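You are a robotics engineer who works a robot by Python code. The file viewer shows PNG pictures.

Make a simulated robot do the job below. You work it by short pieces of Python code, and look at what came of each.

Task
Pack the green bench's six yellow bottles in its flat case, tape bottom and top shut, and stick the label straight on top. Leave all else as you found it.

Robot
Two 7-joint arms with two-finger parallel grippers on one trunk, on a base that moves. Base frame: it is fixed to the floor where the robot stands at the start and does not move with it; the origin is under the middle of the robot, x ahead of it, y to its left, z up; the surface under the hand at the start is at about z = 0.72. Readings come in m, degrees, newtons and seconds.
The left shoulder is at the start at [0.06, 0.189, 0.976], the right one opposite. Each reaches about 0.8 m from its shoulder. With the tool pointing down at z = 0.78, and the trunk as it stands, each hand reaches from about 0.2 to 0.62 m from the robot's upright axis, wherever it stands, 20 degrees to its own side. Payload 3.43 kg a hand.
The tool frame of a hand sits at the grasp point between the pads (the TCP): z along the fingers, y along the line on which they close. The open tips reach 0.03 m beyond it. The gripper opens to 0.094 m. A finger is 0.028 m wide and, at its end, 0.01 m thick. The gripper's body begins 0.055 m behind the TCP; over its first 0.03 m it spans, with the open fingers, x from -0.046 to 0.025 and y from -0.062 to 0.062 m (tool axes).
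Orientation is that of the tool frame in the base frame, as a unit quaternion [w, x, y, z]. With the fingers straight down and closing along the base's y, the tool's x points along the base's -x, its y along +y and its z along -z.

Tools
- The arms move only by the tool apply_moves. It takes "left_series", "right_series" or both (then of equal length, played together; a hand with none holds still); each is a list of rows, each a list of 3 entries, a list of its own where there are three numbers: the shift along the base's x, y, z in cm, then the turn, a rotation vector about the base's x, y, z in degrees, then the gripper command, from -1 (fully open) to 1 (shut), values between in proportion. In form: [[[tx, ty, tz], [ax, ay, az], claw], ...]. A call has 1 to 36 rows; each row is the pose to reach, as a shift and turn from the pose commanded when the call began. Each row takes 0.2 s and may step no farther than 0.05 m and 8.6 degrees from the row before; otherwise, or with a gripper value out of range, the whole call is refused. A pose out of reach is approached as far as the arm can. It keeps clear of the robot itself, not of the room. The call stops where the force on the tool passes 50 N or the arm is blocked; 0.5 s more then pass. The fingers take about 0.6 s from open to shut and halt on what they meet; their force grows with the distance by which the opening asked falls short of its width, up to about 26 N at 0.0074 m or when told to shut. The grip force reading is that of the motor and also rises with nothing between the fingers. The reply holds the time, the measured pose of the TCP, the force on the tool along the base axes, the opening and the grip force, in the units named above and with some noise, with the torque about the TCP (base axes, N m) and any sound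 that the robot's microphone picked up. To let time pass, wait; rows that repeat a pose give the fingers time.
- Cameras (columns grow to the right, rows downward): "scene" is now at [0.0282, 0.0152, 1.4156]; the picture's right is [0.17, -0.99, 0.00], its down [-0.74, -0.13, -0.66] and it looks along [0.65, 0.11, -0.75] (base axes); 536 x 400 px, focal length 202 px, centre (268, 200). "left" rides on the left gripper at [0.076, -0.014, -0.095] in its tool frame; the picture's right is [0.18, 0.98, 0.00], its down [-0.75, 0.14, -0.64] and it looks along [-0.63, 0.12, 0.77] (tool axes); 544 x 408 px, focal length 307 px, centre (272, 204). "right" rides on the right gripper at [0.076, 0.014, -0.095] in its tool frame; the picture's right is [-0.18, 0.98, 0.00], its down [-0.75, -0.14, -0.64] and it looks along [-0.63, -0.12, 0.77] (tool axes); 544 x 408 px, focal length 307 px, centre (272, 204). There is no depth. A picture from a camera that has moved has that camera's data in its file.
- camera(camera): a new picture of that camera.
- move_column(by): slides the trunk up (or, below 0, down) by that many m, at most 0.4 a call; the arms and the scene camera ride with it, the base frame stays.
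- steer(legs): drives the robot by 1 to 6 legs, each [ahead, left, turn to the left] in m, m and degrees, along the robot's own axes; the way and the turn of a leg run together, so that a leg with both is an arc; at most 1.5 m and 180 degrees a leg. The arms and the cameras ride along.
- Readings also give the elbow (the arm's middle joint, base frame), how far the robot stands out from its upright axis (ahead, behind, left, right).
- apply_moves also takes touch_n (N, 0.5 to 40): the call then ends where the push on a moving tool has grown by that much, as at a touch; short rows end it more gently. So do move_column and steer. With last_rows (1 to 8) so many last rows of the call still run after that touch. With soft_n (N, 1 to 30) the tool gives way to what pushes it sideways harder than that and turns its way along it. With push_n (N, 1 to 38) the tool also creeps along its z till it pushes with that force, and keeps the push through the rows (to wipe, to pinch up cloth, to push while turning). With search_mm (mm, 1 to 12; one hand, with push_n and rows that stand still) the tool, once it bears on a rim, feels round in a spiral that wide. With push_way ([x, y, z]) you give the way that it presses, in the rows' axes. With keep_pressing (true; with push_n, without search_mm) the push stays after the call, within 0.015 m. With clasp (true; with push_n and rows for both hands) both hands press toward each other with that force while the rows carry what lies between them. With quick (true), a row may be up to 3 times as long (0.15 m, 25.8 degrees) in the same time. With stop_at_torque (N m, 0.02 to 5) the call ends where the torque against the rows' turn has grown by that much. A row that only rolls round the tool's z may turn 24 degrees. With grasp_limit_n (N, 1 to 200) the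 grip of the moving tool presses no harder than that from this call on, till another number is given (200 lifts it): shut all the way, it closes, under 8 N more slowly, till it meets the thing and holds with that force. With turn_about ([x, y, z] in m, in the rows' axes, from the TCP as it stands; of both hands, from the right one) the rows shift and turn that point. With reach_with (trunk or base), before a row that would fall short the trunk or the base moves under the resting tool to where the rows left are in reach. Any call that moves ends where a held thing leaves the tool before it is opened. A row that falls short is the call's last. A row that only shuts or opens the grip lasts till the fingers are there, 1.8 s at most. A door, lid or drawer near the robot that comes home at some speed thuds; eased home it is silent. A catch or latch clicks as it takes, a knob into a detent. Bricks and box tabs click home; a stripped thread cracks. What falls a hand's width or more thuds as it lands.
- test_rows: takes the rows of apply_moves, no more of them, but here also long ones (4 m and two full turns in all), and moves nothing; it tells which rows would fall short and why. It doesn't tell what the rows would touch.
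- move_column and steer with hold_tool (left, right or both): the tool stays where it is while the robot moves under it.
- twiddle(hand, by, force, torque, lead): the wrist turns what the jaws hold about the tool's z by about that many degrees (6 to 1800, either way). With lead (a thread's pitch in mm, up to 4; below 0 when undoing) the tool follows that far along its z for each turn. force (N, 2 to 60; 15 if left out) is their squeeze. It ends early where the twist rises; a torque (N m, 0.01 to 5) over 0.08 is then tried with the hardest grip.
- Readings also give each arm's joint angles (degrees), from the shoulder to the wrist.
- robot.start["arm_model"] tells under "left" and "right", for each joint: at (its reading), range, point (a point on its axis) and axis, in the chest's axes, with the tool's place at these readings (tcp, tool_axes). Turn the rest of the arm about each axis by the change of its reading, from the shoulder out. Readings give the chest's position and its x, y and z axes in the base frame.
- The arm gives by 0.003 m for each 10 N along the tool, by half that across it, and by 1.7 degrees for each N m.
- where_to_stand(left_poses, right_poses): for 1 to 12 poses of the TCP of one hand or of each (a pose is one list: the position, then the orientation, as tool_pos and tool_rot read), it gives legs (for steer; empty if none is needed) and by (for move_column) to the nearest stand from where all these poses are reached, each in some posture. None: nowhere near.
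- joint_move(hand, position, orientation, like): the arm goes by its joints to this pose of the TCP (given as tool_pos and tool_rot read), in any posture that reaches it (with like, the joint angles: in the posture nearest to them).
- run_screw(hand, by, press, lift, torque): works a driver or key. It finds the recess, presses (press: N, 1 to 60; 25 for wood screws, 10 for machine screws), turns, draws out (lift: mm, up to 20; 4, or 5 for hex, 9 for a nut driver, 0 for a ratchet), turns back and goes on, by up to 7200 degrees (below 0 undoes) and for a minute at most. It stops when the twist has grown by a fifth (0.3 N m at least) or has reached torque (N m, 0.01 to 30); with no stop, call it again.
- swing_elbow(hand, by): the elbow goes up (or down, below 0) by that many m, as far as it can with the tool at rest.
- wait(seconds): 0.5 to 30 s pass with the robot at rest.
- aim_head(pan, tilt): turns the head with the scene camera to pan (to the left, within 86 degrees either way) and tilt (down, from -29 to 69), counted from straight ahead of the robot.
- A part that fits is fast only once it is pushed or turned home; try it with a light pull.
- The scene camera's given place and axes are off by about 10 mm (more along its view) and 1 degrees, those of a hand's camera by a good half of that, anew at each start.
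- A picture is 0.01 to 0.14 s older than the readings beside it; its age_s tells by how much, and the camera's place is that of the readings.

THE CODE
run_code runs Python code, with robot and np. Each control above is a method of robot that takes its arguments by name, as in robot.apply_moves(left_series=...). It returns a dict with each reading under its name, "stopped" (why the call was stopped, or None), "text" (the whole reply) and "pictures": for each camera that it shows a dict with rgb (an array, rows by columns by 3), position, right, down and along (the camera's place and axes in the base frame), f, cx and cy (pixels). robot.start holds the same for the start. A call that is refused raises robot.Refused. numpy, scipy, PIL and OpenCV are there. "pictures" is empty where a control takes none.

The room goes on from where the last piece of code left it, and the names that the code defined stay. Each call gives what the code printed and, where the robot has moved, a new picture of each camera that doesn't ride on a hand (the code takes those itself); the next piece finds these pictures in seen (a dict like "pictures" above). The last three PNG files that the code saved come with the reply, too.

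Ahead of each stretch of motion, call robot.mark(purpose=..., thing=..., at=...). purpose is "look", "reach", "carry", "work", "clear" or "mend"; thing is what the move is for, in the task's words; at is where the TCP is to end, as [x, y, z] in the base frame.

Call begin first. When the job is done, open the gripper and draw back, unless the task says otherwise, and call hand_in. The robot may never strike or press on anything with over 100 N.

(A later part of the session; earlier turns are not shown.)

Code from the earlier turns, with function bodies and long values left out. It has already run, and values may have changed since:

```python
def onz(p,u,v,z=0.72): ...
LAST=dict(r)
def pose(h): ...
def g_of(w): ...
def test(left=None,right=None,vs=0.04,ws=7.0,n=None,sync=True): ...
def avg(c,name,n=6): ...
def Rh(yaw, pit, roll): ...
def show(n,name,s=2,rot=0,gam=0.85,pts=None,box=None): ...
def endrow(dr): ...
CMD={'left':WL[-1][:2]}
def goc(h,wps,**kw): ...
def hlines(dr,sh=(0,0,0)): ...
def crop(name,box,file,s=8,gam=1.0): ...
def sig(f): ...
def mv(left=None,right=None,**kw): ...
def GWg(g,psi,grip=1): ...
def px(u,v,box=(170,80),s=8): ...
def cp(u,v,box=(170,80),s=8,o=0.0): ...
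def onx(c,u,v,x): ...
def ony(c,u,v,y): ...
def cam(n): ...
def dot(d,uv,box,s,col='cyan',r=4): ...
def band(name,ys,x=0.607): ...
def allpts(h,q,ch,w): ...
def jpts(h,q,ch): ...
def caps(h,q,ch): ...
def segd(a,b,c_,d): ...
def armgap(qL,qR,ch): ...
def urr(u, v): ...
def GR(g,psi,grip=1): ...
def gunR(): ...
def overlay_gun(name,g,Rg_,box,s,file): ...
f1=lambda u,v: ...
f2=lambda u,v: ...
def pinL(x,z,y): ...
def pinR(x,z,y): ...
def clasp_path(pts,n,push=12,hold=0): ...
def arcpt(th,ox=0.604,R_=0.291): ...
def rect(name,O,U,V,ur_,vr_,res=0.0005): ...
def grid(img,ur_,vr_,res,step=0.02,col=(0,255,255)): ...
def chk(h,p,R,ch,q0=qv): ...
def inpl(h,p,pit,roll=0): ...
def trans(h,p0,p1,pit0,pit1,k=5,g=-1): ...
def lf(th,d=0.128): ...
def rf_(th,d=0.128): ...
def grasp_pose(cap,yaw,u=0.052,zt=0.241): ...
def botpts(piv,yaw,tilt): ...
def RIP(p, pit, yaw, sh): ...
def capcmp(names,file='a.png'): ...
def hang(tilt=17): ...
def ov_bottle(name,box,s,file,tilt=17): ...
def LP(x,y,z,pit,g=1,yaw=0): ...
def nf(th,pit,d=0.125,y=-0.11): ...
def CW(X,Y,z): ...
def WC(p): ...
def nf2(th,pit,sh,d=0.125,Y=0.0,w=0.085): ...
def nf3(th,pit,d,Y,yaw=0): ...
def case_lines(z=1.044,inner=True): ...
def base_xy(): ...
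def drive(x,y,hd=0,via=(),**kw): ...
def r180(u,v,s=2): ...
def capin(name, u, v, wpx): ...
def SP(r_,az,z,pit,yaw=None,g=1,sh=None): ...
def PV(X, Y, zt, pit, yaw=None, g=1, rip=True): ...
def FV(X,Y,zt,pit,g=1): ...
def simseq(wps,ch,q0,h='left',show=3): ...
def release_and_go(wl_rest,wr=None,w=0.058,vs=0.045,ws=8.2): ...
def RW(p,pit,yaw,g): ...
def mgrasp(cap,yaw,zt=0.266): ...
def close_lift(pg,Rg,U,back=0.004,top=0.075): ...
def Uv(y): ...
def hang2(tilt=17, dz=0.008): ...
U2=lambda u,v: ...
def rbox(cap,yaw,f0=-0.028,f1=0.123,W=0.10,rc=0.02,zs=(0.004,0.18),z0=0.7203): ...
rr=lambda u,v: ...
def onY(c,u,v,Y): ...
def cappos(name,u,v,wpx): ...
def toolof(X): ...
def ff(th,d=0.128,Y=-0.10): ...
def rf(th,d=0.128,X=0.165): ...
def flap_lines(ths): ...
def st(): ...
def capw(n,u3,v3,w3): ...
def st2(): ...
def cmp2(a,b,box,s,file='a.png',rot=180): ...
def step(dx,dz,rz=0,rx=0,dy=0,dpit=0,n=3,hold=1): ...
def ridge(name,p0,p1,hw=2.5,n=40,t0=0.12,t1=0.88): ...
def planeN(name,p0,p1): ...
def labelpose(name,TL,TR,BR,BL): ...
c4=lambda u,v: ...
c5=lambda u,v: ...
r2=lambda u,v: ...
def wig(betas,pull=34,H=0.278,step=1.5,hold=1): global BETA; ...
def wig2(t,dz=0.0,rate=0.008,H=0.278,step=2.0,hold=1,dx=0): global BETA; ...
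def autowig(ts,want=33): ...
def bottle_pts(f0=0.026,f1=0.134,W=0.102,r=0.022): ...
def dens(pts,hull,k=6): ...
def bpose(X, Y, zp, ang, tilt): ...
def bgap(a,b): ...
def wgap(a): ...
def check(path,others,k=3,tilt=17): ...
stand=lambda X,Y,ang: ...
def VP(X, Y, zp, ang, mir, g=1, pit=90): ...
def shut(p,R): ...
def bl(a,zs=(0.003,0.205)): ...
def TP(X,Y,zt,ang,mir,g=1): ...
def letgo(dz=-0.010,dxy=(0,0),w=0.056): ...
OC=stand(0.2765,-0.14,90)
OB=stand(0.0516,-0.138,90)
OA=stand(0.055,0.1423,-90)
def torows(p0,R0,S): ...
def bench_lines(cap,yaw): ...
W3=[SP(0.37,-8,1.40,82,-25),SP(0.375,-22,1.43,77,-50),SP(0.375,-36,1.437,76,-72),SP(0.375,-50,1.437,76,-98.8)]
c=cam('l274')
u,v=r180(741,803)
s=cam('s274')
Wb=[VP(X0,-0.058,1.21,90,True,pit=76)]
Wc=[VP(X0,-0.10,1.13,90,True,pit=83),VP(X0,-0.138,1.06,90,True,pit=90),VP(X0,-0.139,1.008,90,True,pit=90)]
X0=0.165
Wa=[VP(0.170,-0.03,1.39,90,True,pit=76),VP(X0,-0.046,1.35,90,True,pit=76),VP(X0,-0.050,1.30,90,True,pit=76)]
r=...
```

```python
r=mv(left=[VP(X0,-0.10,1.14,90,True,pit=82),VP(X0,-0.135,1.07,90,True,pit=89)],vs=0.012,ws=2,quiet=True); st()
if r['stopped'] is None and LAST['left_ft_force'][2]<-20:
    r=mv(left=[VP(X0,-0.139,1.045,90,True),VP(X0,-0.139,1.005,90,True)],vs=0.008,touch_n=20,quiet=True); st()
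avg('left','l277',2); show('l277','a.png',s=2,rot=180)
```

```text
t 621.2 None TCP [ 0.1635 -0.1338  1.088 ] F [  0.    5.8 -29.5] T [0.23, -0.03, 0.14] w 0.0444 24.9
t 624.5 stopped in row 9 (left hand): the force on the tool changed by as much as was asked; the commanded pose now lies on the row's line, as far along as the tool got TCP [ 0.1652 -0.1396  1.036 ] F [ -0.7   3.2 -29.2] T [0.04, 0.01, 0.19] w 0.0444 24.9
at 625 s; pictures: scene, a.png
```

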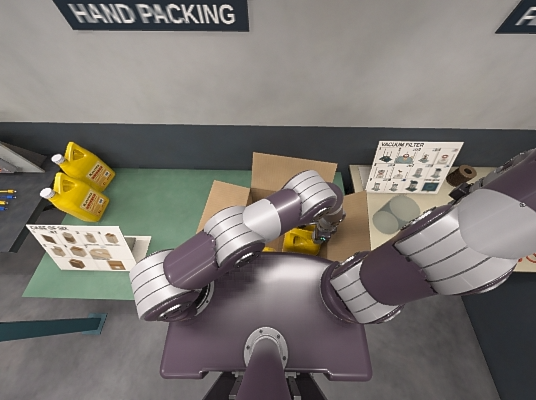

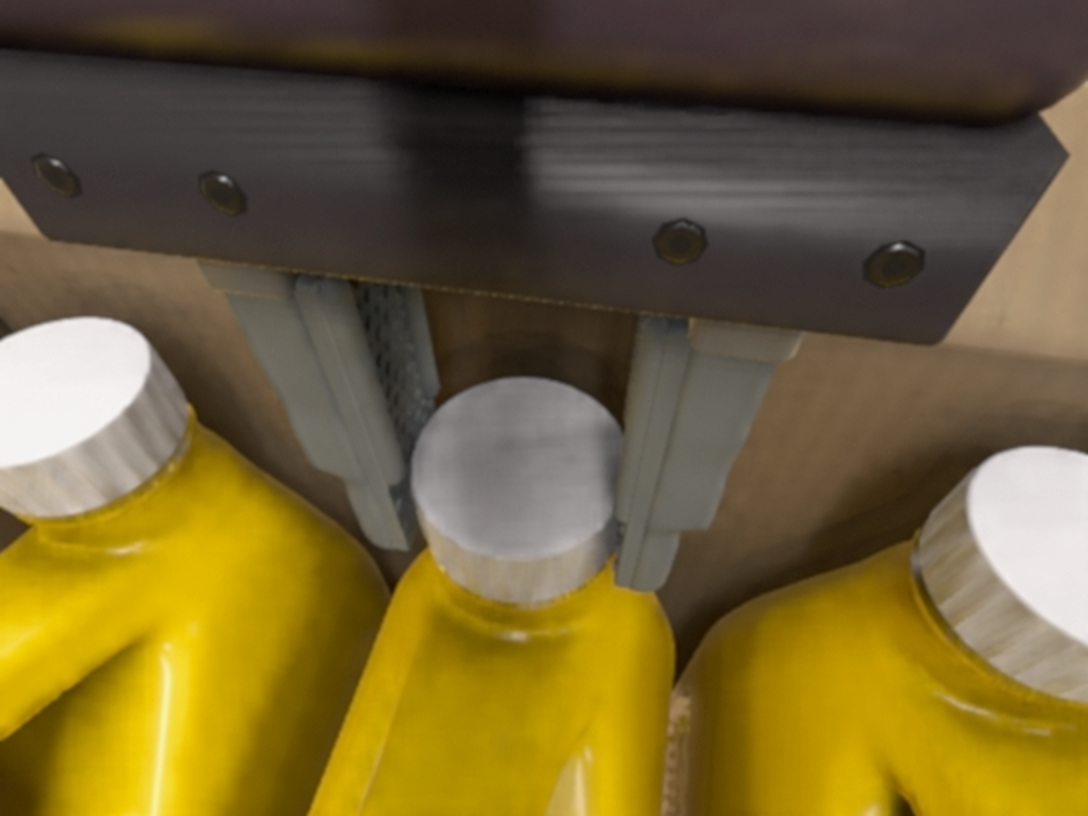

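```python
robot.mark(purpose='clear',thing='yellow bottle',at=list(CW(0.165,-0.139,1.11).round(3)))
letgo(dz=-0.008)
p,R=pose('left')
capE=np.array([0.738,1.111,1.016])
robot.mark(purpose='reach',thing='yellow bottle',at=[0.738,1.111,1.02])
W=[(p+[0,0,0.06],R,g_of(0.058)),(p+[0,0.01,0.11],R,g_of(0.064)),SP(0.43,-35,1.19,88,-70,g_of(0.066)),SP(0.43,-5,1.19,85,-30,g_of(0.066)),SP(0.455,28,1.17,82,2,g_of(0.066))]
t=test(left=W)
if 'every row' in t['text']:
    r=mv(left=W,vs=0.04,quiet=True); st()
    avg('scene','s278',2); show('s278','a.png',s=4,box=(200,120,380,290))
    r=drive(0.273,0.70)
    avg('left','l279',3); show('l279','b.png',s=2,rot=180); avg('scene','s279',3); show('s279','c.png',s=2)
```

```text
t 626.5 None TCP [ 0.1652 -0.1379  1.0285] F [0.4 0.5 0.5] T [0.0, 0.02, -0.02] w 0.0564 0.0
20 rows: every row is in reach
t 631.8 None TCP [0.2352 0.4884 1.1717] F [-0.3 -0.3  0.3] T [0.02, 0.02, 0.01] w 0.0662 0.0
t 635.6 stopped: None
left pos [0.7286 1.0983 1.1724] z [ 0.135  0.015 -0.991] y [-0.039  0.999  0.009] F [0.1, 0.6, 0.1] T [0.04, 0.0, 0.02] w 0.0662 gf 0.0 q [29.1, 45.4, 9.9, 95.4, 8.7, 22.2, -35.2]
right pos [0.5322 0.1868 1.3152] z [ 0.026 -0.046 -0.999] y [-0.651  0.758 -0.052] F [-0.3, -0.1, -0.5] T [0.0, 0.01, -0.02] w 0.0941 gf 0.0 q [58.2, 22.2, 3.0, 112.1, -0.1, 39.7, -98.4]
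  | robot x, y, heading: [0.27, 0.7006, 0.3]
  | chest position: [0.2704, 0.6959, 1.4209]
  | stops so far: 1, the hardest at 66 N
at 636 s; pictures: scene, a.png, b.png, c.png
```

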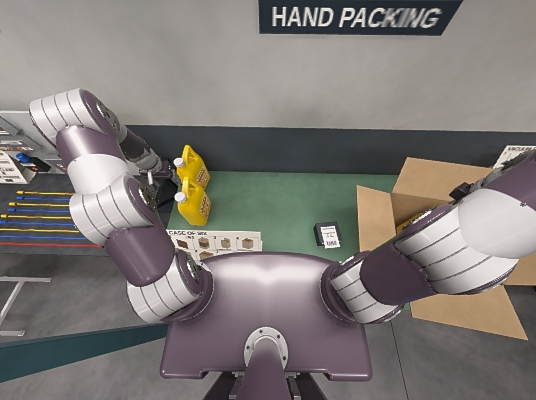

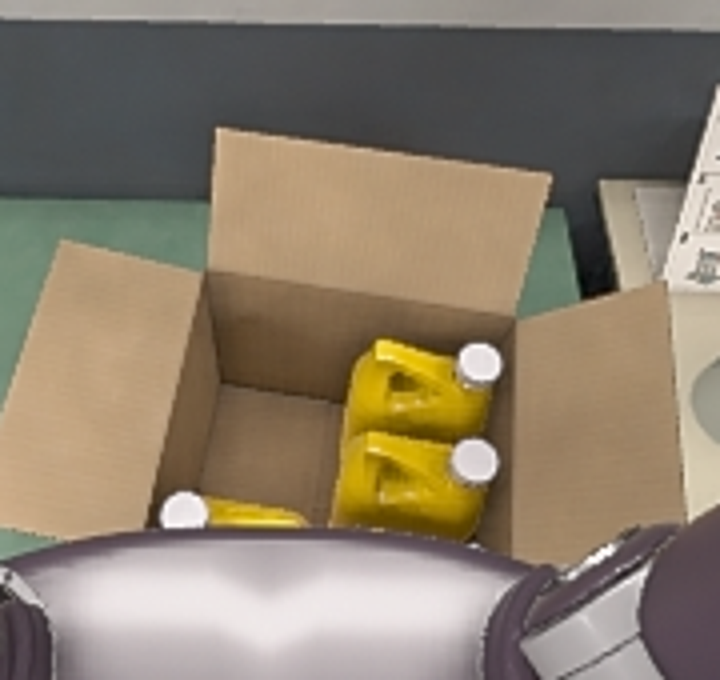

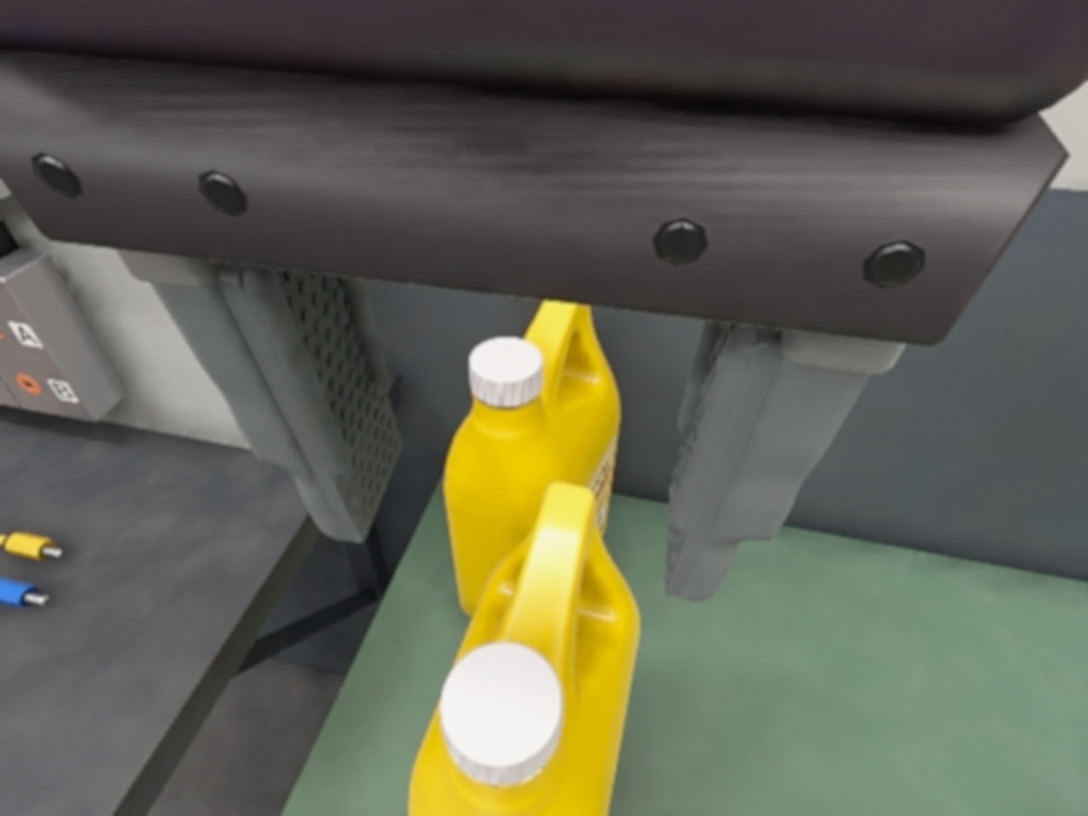

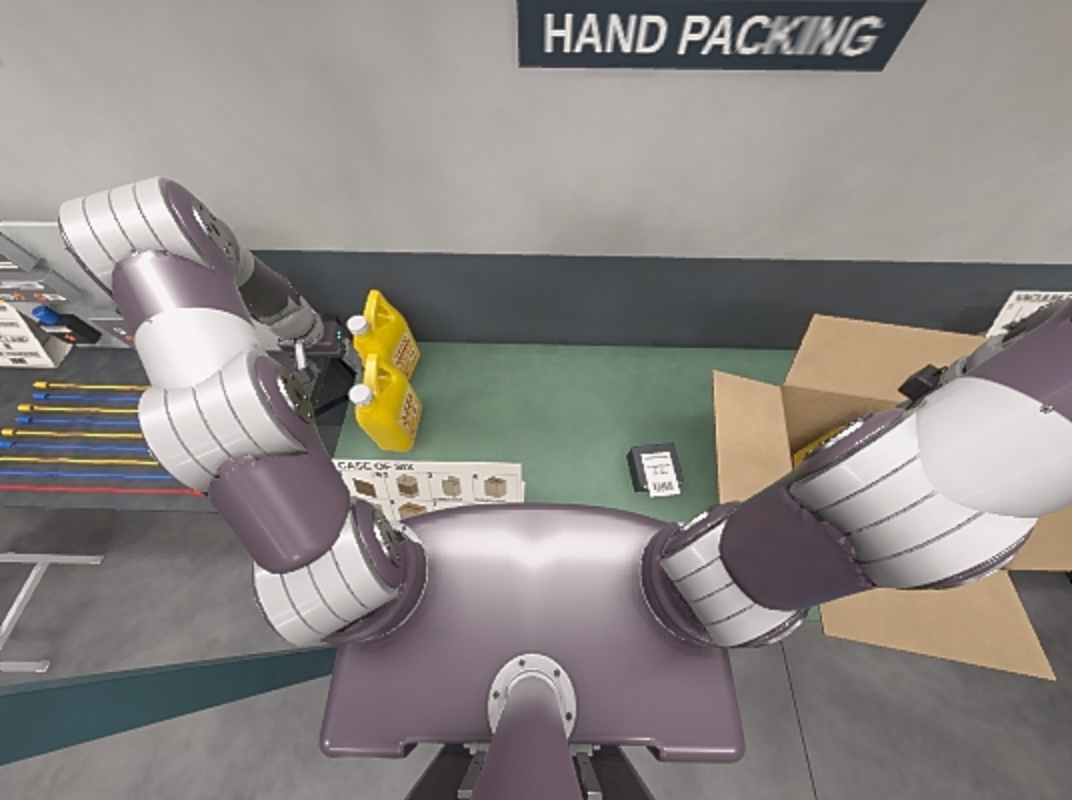

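```python
c=cam('l279'); s=cam('s279')
capE=onz(c,*r180(502,703),1.016); capF=onz(c,*r180(506,358),1.016)
print(capE,capF,onz(s,360/2,393/2,1.016),onz(s,357/2,324/2,1.016))
aE=onz(c,*r180(570,490),1.005); aF=onz(c,*r180(566,303),1.005); print(aE,aF,np.degrees(np.arctan2(*(aE-capE)[[1,0]])),np.degrees(np.arctan2(*(aF-capF)[[1,0]])))
show('l279','a.png',s=3,rot=180,pts=bench_lines(capE,2)+bench_lines(capF,-7),box=(190,0,380,280))
show('s279','b.png',s=6,pts=bench_lines(onz(s,360/2,393/2,1.016),2)+bench_lines(onz(s,357/2,324/2,1.016),-7),box=(150,135,250,235))
```

```text
[0.7354 1.108  1.016 ] [0.9423 1.162  1.016 ] [0.7364 1.1104 1.016 ] [0.9373 1.1633 1.016 ]
[0.8537 1.1034 1.005 ] [1.0315 1.1398 1.005 ] -2.2441862004700903 -13.997329754366662
at 636 s; pictures: a.png, b.png
```

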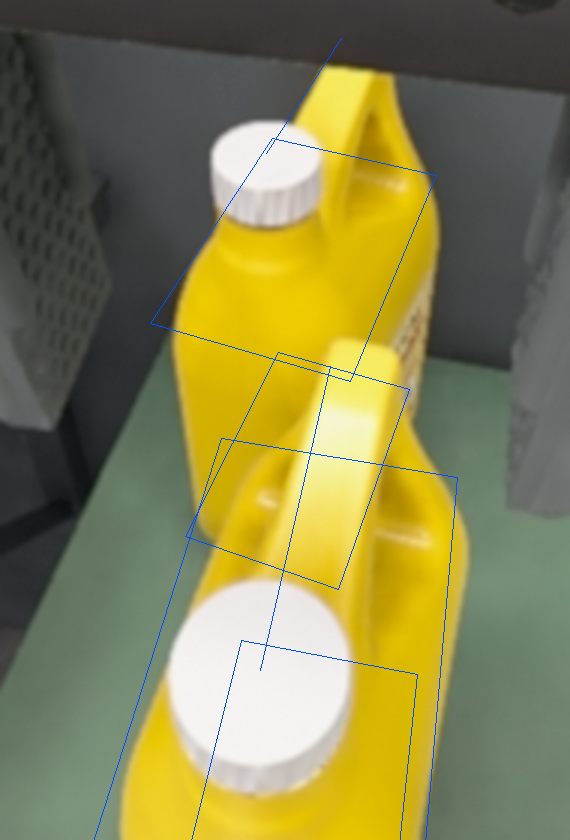

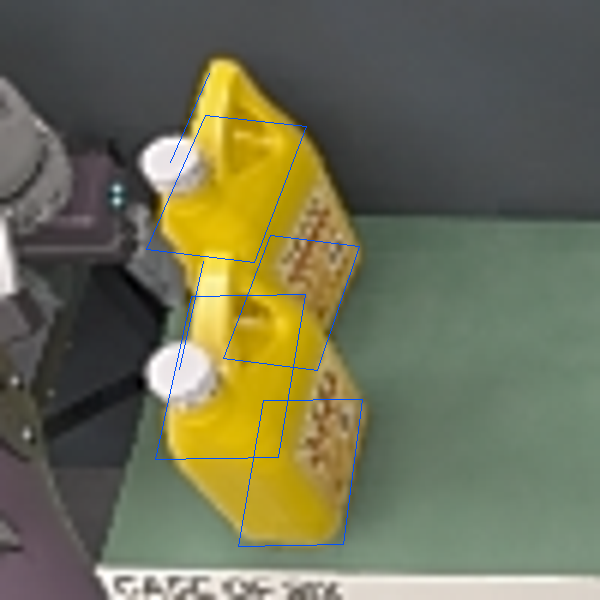

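```python
def ngrasp(cap,yaw,pit=82,zt=0.271):
    R=Rh(yaw,pit,0); U=Uv(yaw); tip=np.array([cap[0],cap[1],0.7203+zt])+U*(0.001+0.012*np.cos(np.radians(pit)))
    return tip-R.apply([0,0,0.03]),R
pg,Rg=ngrasp(capE,-2); print(pg)
robot.mark(purpose='reach',thing='yellow bottle',at=list(pg.round(3)))
r=mv(left=[(pg-Rg.apply([0,0,0.04]),Rg,g_of(0.066))],vs=0.03,hold=1,quiet=True); print(pose('left')[0],pg-Rg.apply([0,0,0.04]))
avg('left','l280',3); show('l280','a.png',s=2,rot=180,pts=[capE])
```

```text
[0.7339 1.1081 1.021 ]
[0.7275 1.1087 1.0637] [0.7284 1.1083 1.0606]
at 637 s; pictures: scene, a.png
```

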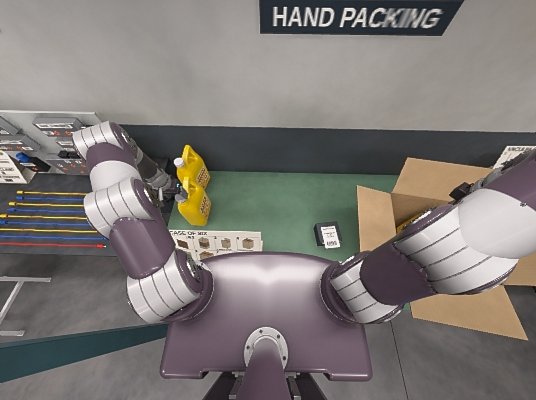

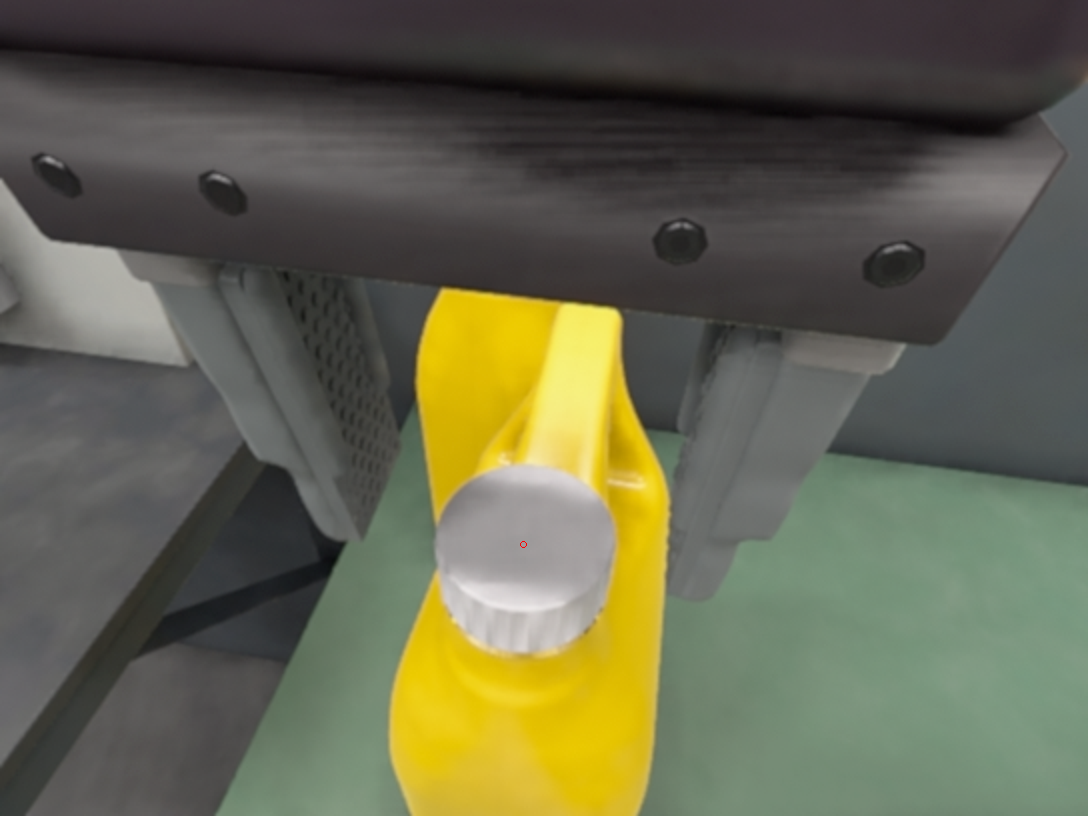

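```python
c=cam('l280'); capE=onz(c,*r180(526,536),1.016); print(capE, np.degrees(np.arctan2(*(onz(c,*r180(590,310),1.005)-capE)[[1,0]])))
pg,Rg=ngrasp(capE,-2.5); CMD.clear()
r=mv(left=[(pg,Rg,g_of(0.064))],vs=0.02,touch_n=8,quiet=True); st(); print(pose('left')[0],pg)
if r['stopped'] is None:
    shut(pg,Rg); print(pose('left')[0], LAST['left_joint angles'])
U=Uv(-2.5)
W1=[(pg+U*0.012+[0,0,0.02],Rg,1),(pg+U*0.028+[0,0,0.04],Rg,1),(pg+U*0.035+[0,0,0.075],Rg,1)]
W2=[SP(0.475,22,1.15,82,-2),SP(0.45,12,1.23,82,-5),SP(0.425,2,1.31,82,-10),SP(0.405,-10,1.37,80,-20),SP(0.385,-28,1.42,78,-45),SP(0.38,-46,1.44,77,-78)]
r=test(left=W1+W2)
for w in W1+W2: print(w[0].round(3))
```

```text
[0.7382 1.1079 1.016 ] -2.7005091526898375
t 639.5 None TCP [0.1652 1.1246 1.0204] F [-0.6  0.   0.4] T [-0.03, 0.0, -0.03] w 0.0645 0.0
[0.7385 1.1087 1.0204] [0.7367 1.1079 1.021 ]
t 640.8 None TCP [0.1652 1.1253 1.0194] F [1.4 4.  2.3] T [-0.07, 0.01, 0.08] w 0.0445 25.9
[0.7386 1.1093 1.0194] [29.9, 69.0, 13.5, 76.2, 16.8, 15.3, -49.0]
21 rows: every row is in reach
[0.749 1.107 1.041]
[0.765 1.107 1.061]
[0.772 1.106 1.096]
[0.768 1.067 1.15 ]
[0.768 0.982 1.23 ]
[0.752 0.903 1.31 ]
[0.726 0.818 1.37 ]
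[0.667 0.708 1.42 ]
[0.591 0.615 1.44 ]
at 641 s; pictures: scene
```

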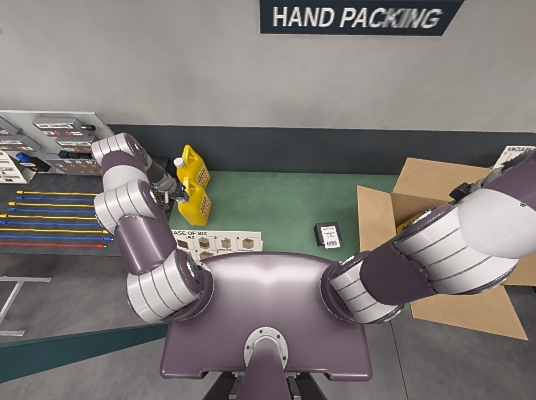

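```python
robot.mark(purpose='carry',thing='yellow bottle',at=list(CW(0.277,0.142,1.035).round(3)))
r=mv(left=W1,vs=0.009,quiet=True); st()
avg('left','l281',1)
if r['stopped'] is None and LAST['left_ft_force'][2]<-25:
    r=mv(left=W2,vs=0.02,ws=5,hold=1,quiet=True); st(); print(pose('left')[0],LAST['left_joint angles'])
    avg('left','l282',2); capcmp(['l281','l282'],'a.png'); avg('scene','s282',2); show('s282','b.png',s=2)
```

```text
t 644.0 None TCP [0.1982 1.128  1.0953] F [  0.6  -0.7 -30.5] T [-0.04, 0.03, 0.0] w 0.0445 26.3
t 652.5 None TCP [0.0944 0.6159 1.4385] F [  0.1   0.7 -30.3] T [0.12, -0.02, -0.02] w 0.0445 25.7
[0.5907 0.6168 1.4385] [-42.3, 7.1, 2.1, 107.4, 9.2, 53.4, -41.0]
at 652 s; pictures: scene, a.png, b.png
```

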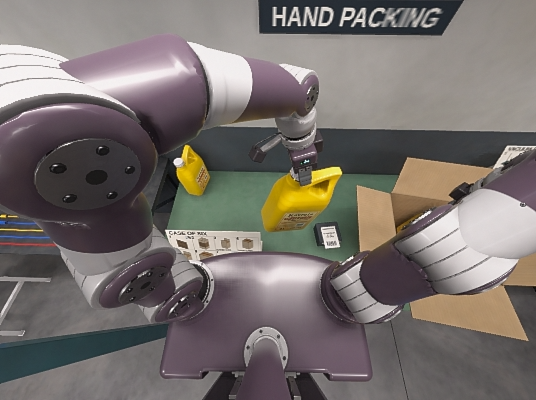

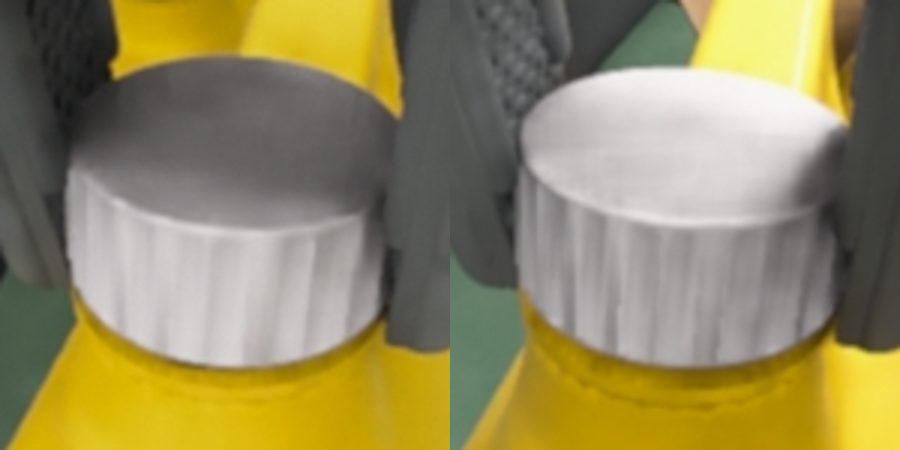

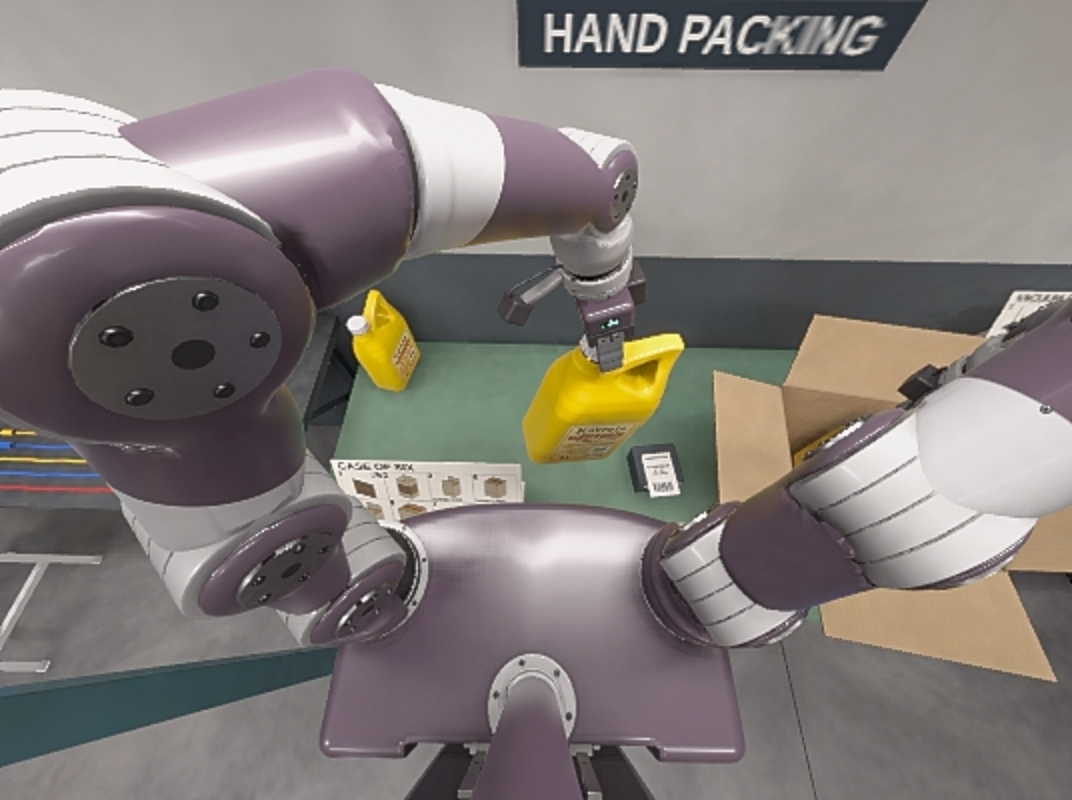

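```python
OD=stand(0.165,-0.139,90)
r=drive(0.268,0.128); st()
check([(0.19,0.045,1.40,-90),(0.20,0.05,1.32,-90),(0.24,0.06,1.24,-90)],dict(A=OA,D=OD,C=OC),k=2)
for Y,z,tl in [(0.08,1.21,13.5),(0.11,1.18,7),(0.14,1.14,1)]:
    a=bpose(0.26,Y,z,-90,tl); print(Y,z,{n:round(float(bgap(a,o)),3) for n,o in dict(A=OA,D=OD,C=OC).items()},{k:round(float(v),3) for k,v in wgap(a).items()})
Wa=[VP(0.19,0.045,1.39,-90,False,pit=77),VP(0.21,0.050,1.33,-90,False,pit=77),VP(0.25,0.056,1.27,-90,False,pit=78),VP(0.268,0.062,1.23,-90,False,pit=80)]
Wb=[VP(0.272,0.10,1.19,-90,False,pit=81),VP(0.274,0.138,1.13,-90,False,pit=82),VP(0.275,0.140,1.06,-90,False,pit=82)]
Wc=[VP(0.276,0.142,1.005,-90,False,pit=82)]
r=test(left=Wa+Wb+Wc)
avg('scene','s283',2); show('s283','a.png',s=4,box=(200,120,380,290))
```

```text
t 656.6 stopped: None
left pos [0.5889 0.0417 1.4387] z [ 0.044 -0.217 -0.975] y [ 0.979  0.205 -0.002] F [-0.7, -0.7, -30.2] T [-0.12, 0.03, 0.02] w 0.0445 gf 25.9 q [-42.3, 7.0, 2.2, 107.4, 9.6, 53.2, -41.4]
right pos [ 0.5332 -0.3867  1.3156] z [ 0.025 -0.044 -0.999] y [-0.649  0.759 -0.05 ] F [0.8, -0.4, 0.1] T [0.01, 0.0, -0.03] w 0.0941 gf 0.0 q [58.2, 22.0, 3.0, 112.2, -0.1, 39.6, -98.4]
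  | robot x, y, heading: [0.2655, 0.1269, -0.0]
  | chest position: [0.2699, 0.122, 1.4195]
  | stops so far: 1, the hardest at 66 N
t 656.6 None TCP [0.1806 0.0473 1.4387] F [ -0.6  -0.8 -30.2] T [-0.12, 0.03, 0.02] w 0.0445 25.9
[  0.19    0.045   1.4   -90.   ] {'A': 0.077, 'D': 0.06, 'C': 0.064} {}
[  0.195   0.048   1.36  -90.   ] {'A': 0.067, 'D': 0.034, 'C': 0.047} {}
[  0.2    0.05   1.32 -90.  ] {'A': 0.059, 'D': 0.023, 'C': 0.037} {}
[  0.22    0.055   1.28  -90.   ] {'A': 0.063, 'D': 0.019, 'C': 0.02} {'left': 0.011}
[  0.24   0.06   1.24 -90.  ] {'A': 0.083, 'D': 0.024, 'C': 0.012} {'left': 0.006}
0.08 1.21 {'A': 0.103, 'D': 0.033, 'C': 0.013} {'near': 0.206, 'far': 0.017, 'left': 0.002, 'right': 0.161, 'floor': 0.183}
0.11 1.18 {'A': 0.103, 'D': 0.031, 'C': 0.02} {'near': 0.206, 'far': 0.017, 'left': 0.002, 'right': 0.17, 'floor': 0.162}
0.14 1.14 {'A': 0.103, 'D': 0.034, 'C': 0.026} {'near': 0.205, 'far': 0.017, 'left': 0.001, 'right': 0.186, 'floor': 0.133}
14 rows: every row is in reach
at 657 s; pictures: scene, a.png
```

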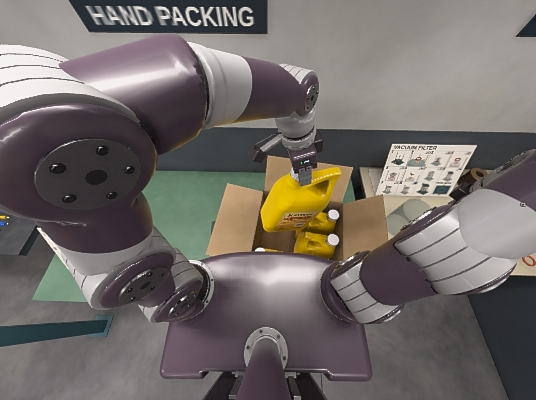

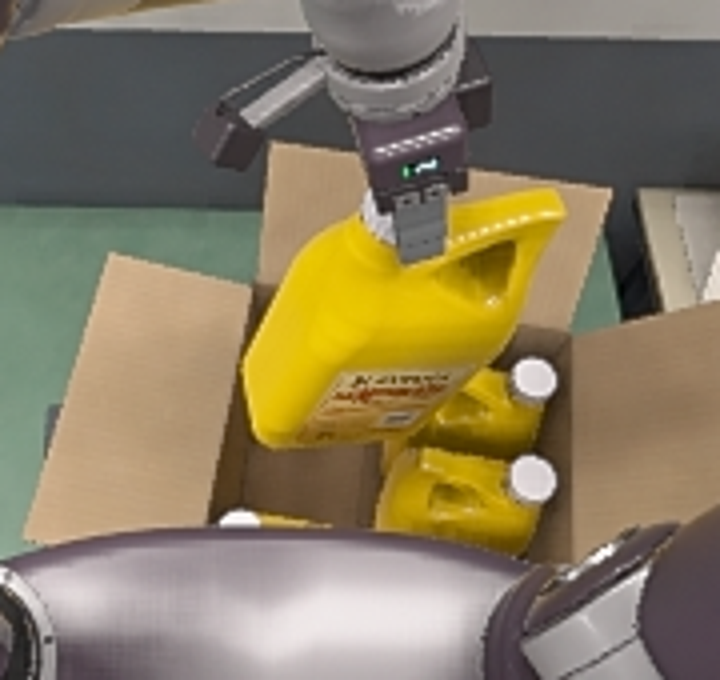

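```python
Wa=[VP(0.19,0.048,1.39,-90,False,pit=77),VP(0.21,0.053,1.33,-90,False,pit=77),VP(0.245,0.058,1.28,-90,False,pit=78),VP(0.262,0.066,1.245,-90,False,pit=80)]
r=mv(left=Wa,vs=0.015,ws=3,quiet=True); st()
avg('scene','s284',2); show('s284','a.png',s=4,box=(200,120,380,290))
if abs(LAST['left_ft_force'][2]+30.4)<4:
    Wb=[VP(0.270,0.10,1.20,-90,False,pit=81),VP(0.273,0.136,1.14,-90,False,pit=82),VP(0.274,0.139,1.075,-90,False,pit=82)]
    r=mv(left=Wb,vs=0.012,ws=3,quiet=True); st()
    avg('left','l285',2); show('l285','b.png',s=2,rot=180); avg('scene','s285',2); show('s285','c.png',s=4,box=(200,120,380,290))
```

```text
t 661.8 None TCP [0.2626 0.07   1.2667] F [ -0.2  -0.6 -31.1] T [-0.05, -0.02, 0.0] w 0.044 25.9
t 665.3 None TCP [0.2759 0.1413 1.0971] F [ -0.1  -4.6 -30.6] T [-0.07, 0.06, 0.16] w 0.044 25.8
at 665 s; pictures: scene, a.png, b.png, c.png
```

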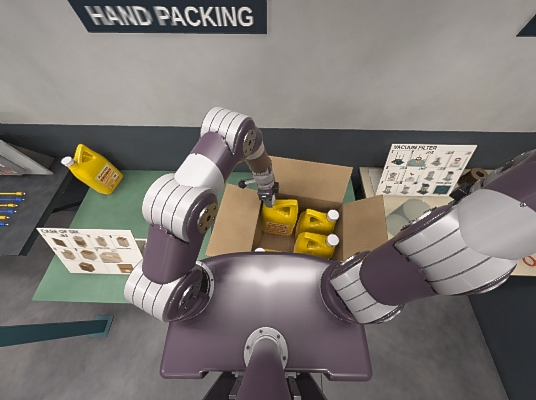

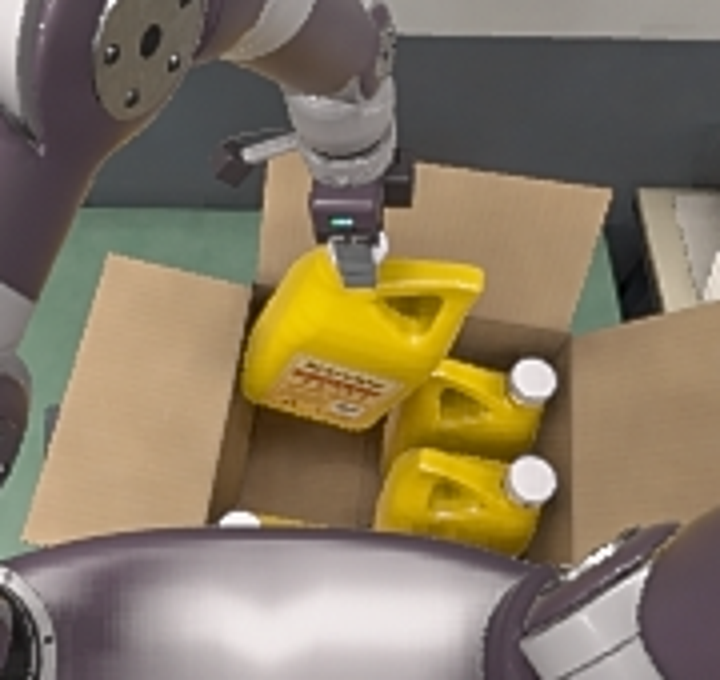

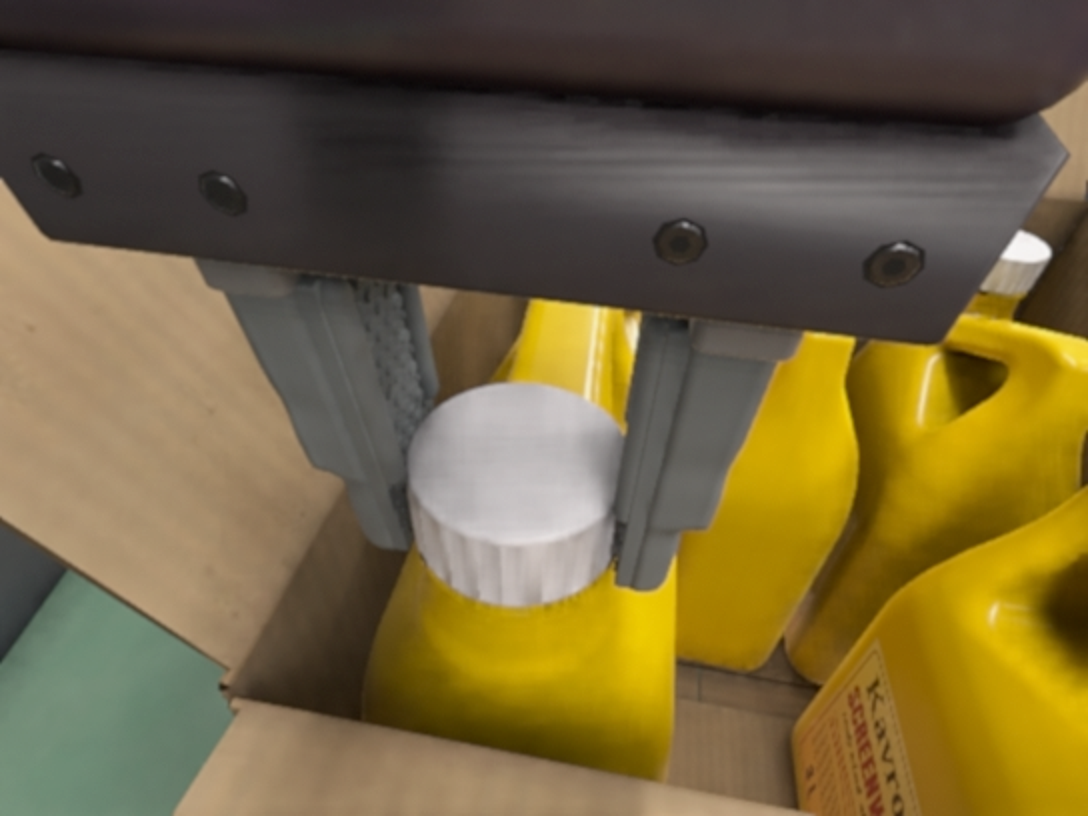

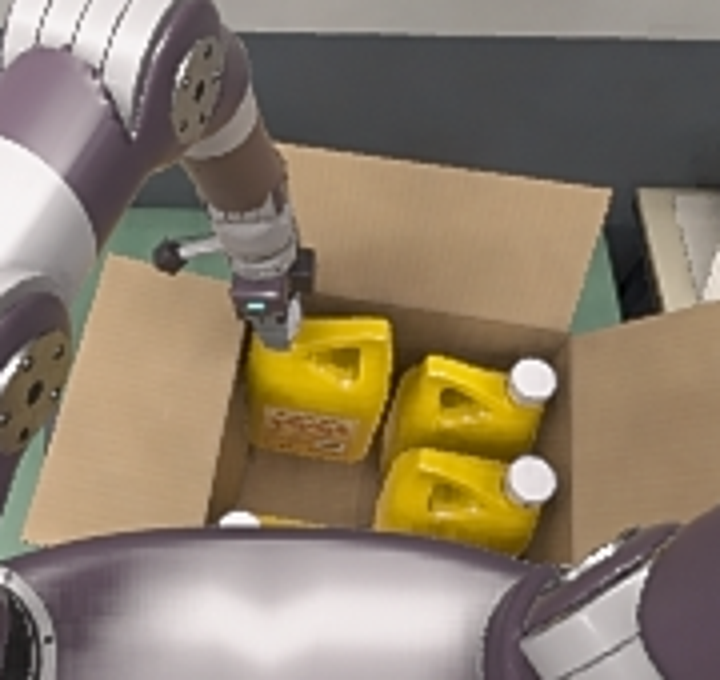

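```python
r=mv(left=[VP(0.2755,0.141,1.045,-90,False,pit=82),VP(0.2755,0.141,1.0,-90,False,pit=82)],vs=0.008,touch_n=20,quiet=True); st()
avg('left','l286',2); show('l286','a.png',s=2,rot=180)
```

```text
t 669.0 stopped in row 10 (left hand): the force on the tool changed by as much as was asked; the commanded pose now lies on the row's line, as far along as the tool got TCP [0.2772 0.144  1.0336] F [  0.5  -4.7 -28.9] T [0.06, -0.01, 0.11] w 0.044 25.9
at 669 s; pictures: scene, a.png
```

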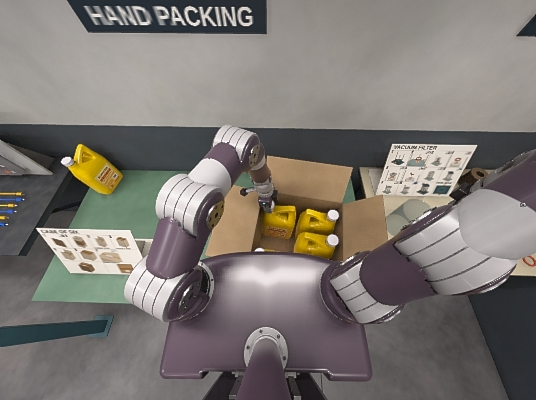

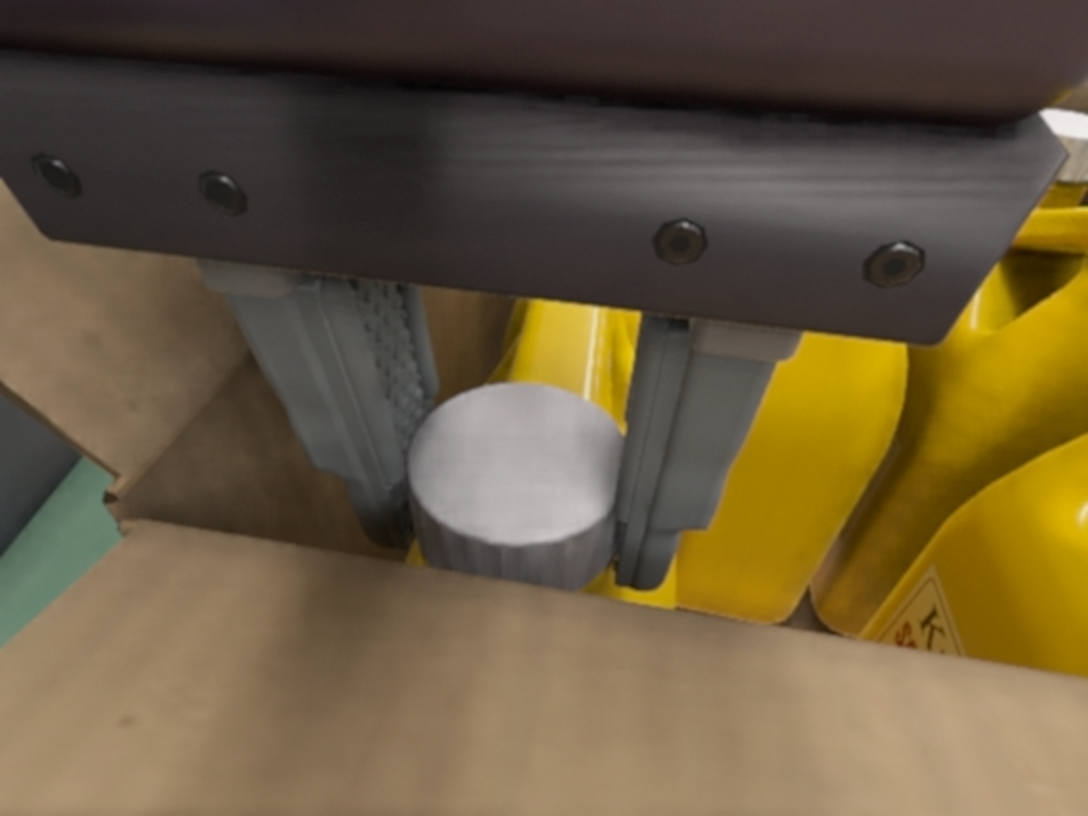

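```python
robot.mark(purpose='clear',thing='yellow bottle',at=list(CW(0.277,0.144,1.11).round(3)))
letgo(dz=-0.007,dxy=(0,-0.001))
p,R=pose('left')
robot.mark(purpose='reach',thing='yellow bottle',at=[0.94,1.162,1.02])
W=[(p+[0,0,0.06],R,g_of(0.058)),(p+[0,0.03,0.115],R,g_of(0.064)),SP(0.48,-8,1.17,82,-55,g_of(0.066)),SP(0.545,7,1.15,82,-10,g_of(0.066))]
t=test(left=W+[SP(0.566,7.3,1.02,82,-10,g_of(0.066))])
if 'every row' in t['text']:
    r=mv(left=W,vs=0.04,quiet=True); st()
    avg('scene','s287',2); show('s287','a.png',s=4,box=(200,120,380,290))
    r=drive(0.32,0.90)
    avg('left','l288',3); show('l288','b.png',s=2,rot=180); avg('scene','s288',3); show('s288','c.png',s=2)
```

```text
t 670.9 None TCP [0.2749 0.1444 1.0278] F [ 0.1  0.  -0.4] T [0.0, 0.02, -0.01] w 0.0563 0.1
20 rows: every row is in reach
t 674.9 None TCP [0.4057 0.4244 1.1503] F [ 0.8 -0.1 -0.5] T [0.04, -0.03, 0.01] w 0.0655 0.0
t 679.6 stopped: None
left pos [0.9134 1.1547 1.1496] z [ 0.141 -0.016 -0.99 ] y [0.165 0.986 0.008] F [-0.4, -0.1, -0.3] T [0.01, 0.02, 0.02] w 0.0655 gf 0.0 q [7.3, 60.9, 8.7, 65.3, 3.6, 37.1, -20.4]
right pos [0.5827 0.3878 1.3161] z [ 0.028 -0.045 -0.999] y [-0.657  0.752 -0.052] F [0.5, 0.4, 0.4] T [0.0, 0.02, -0.02] w 0.0941 gf 0.1 q [58.3, 22.1, 3.0, 112.1, 0.0, 39.7, -98.5]
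  | robot x, y, heading: [0.314, 0.8918, 0.9]
  | chest position: [0.3148, 0.895, 1.4208]
  | stops so far: 1, the hardest at 66 N
at 680 s; pictures: scene, a.png, b.png, c.png
```

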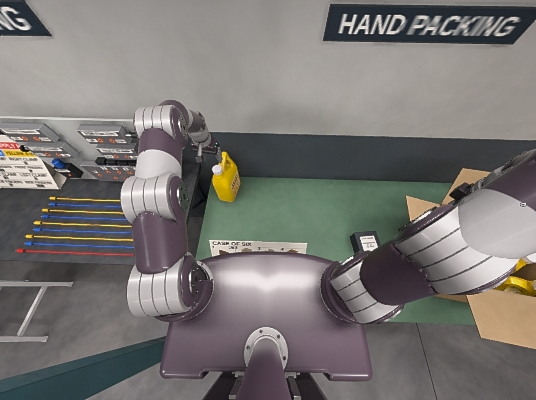

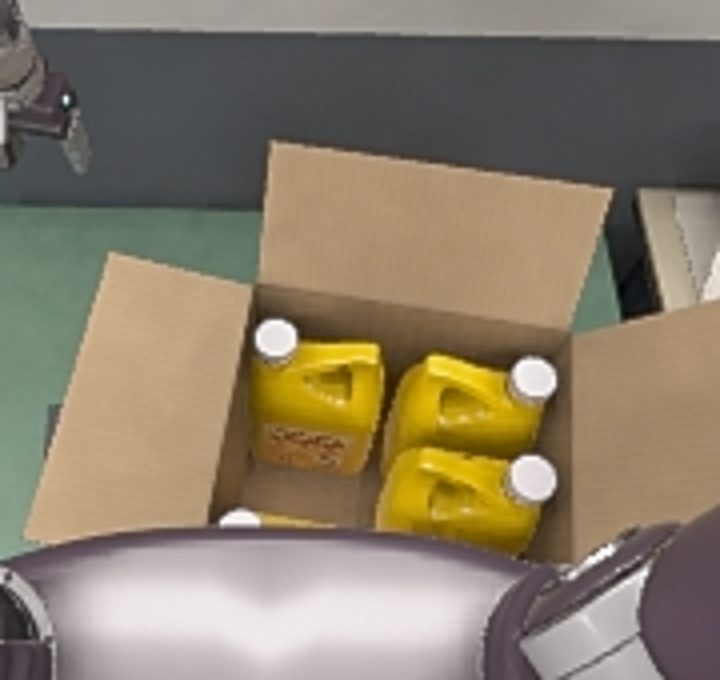

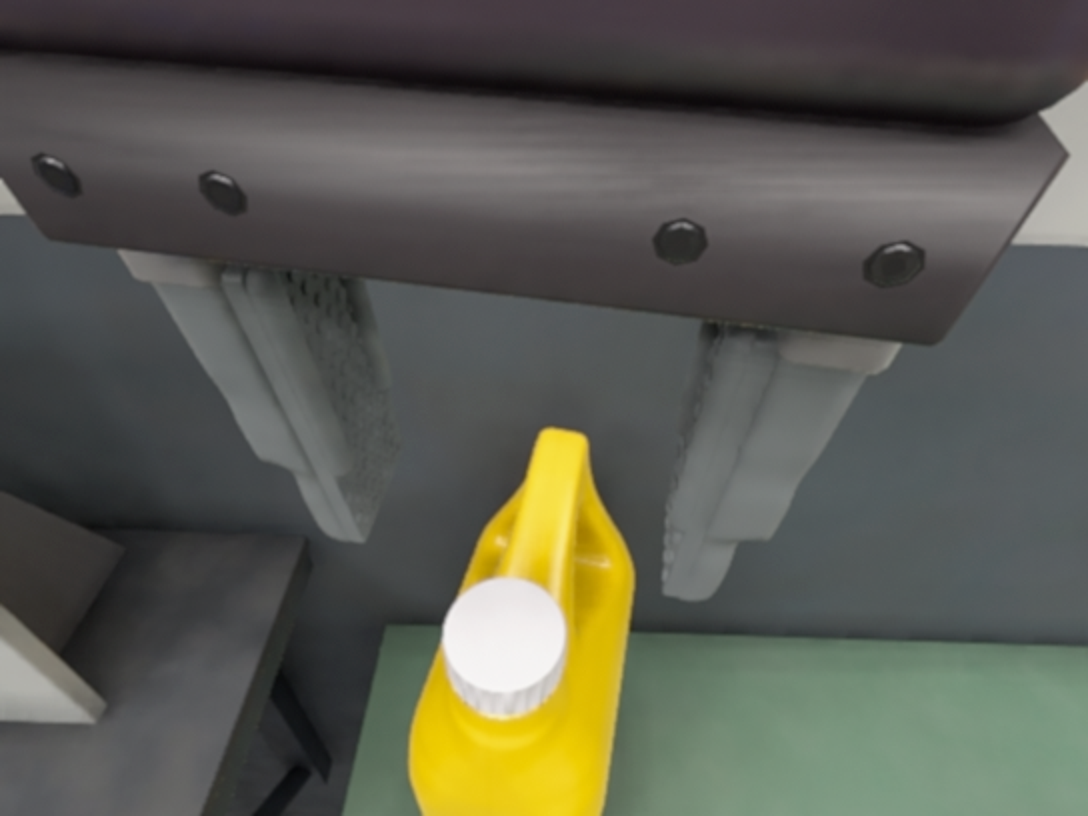

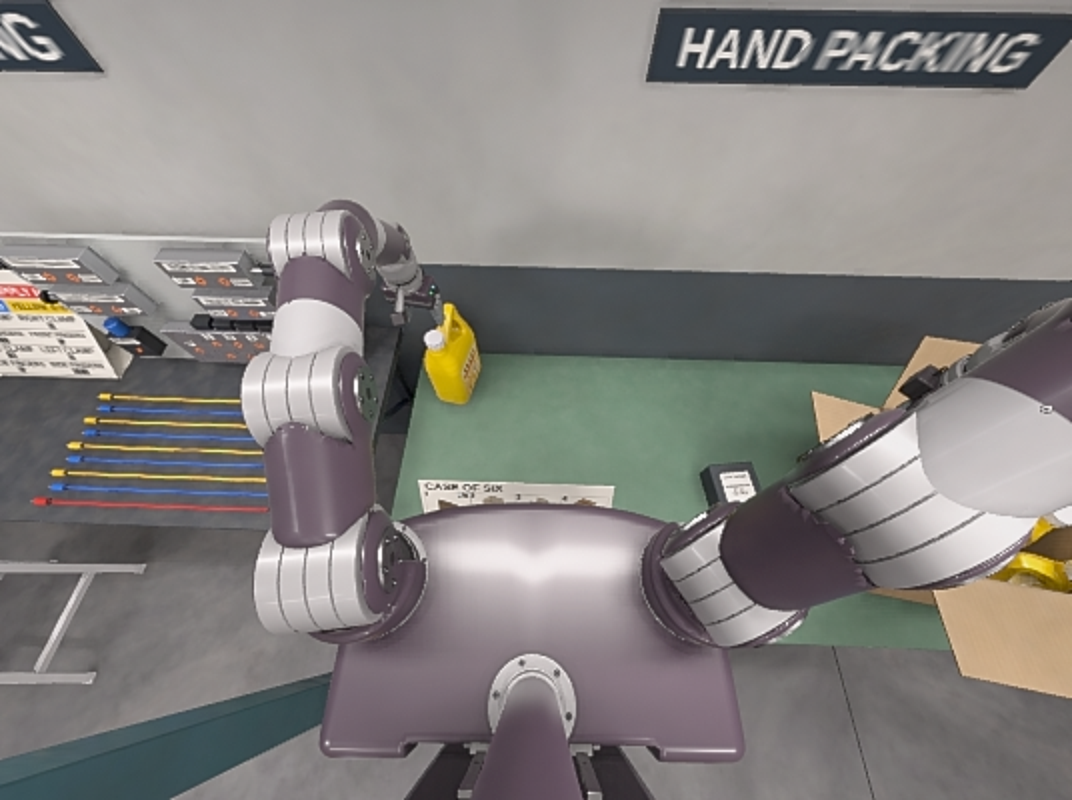

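```python
c=cam('l288'); capF=onz(c,*r180(505,634),1.016); yF=np.degrees(np.arctan2(*(onz(c,*r180(564,433),1.005)-capF)[[1,0]])); print(capF,yF)
pg,Rg=ngrasp(capF+[0.002,0,0],yF); print(pg)
robot.mark(purpose='reach',thing='yellow bottle',at=list(pg.round(3)))
r=mv(left=[(pg-Rg.apply([0,0,0.04]),Rg,g_of(0.066))],vs=0.03,hold=1,quiet=True); print(pose('left')[0],pg-Rg.apply([0,0,0.04]))
avg('left','l289',3); show('l289','a.png',s=2,rot=180,pts=[capF])
```

```text
[0.9418 1.1625 1.016 ] -11.243309960722817
[0.9423 1.1628 1.021 ]
[0.9351 1.1631 1.0625] [0.9368 1.1638 1.0606]
at 681 s; pictures: scene, a.png
```

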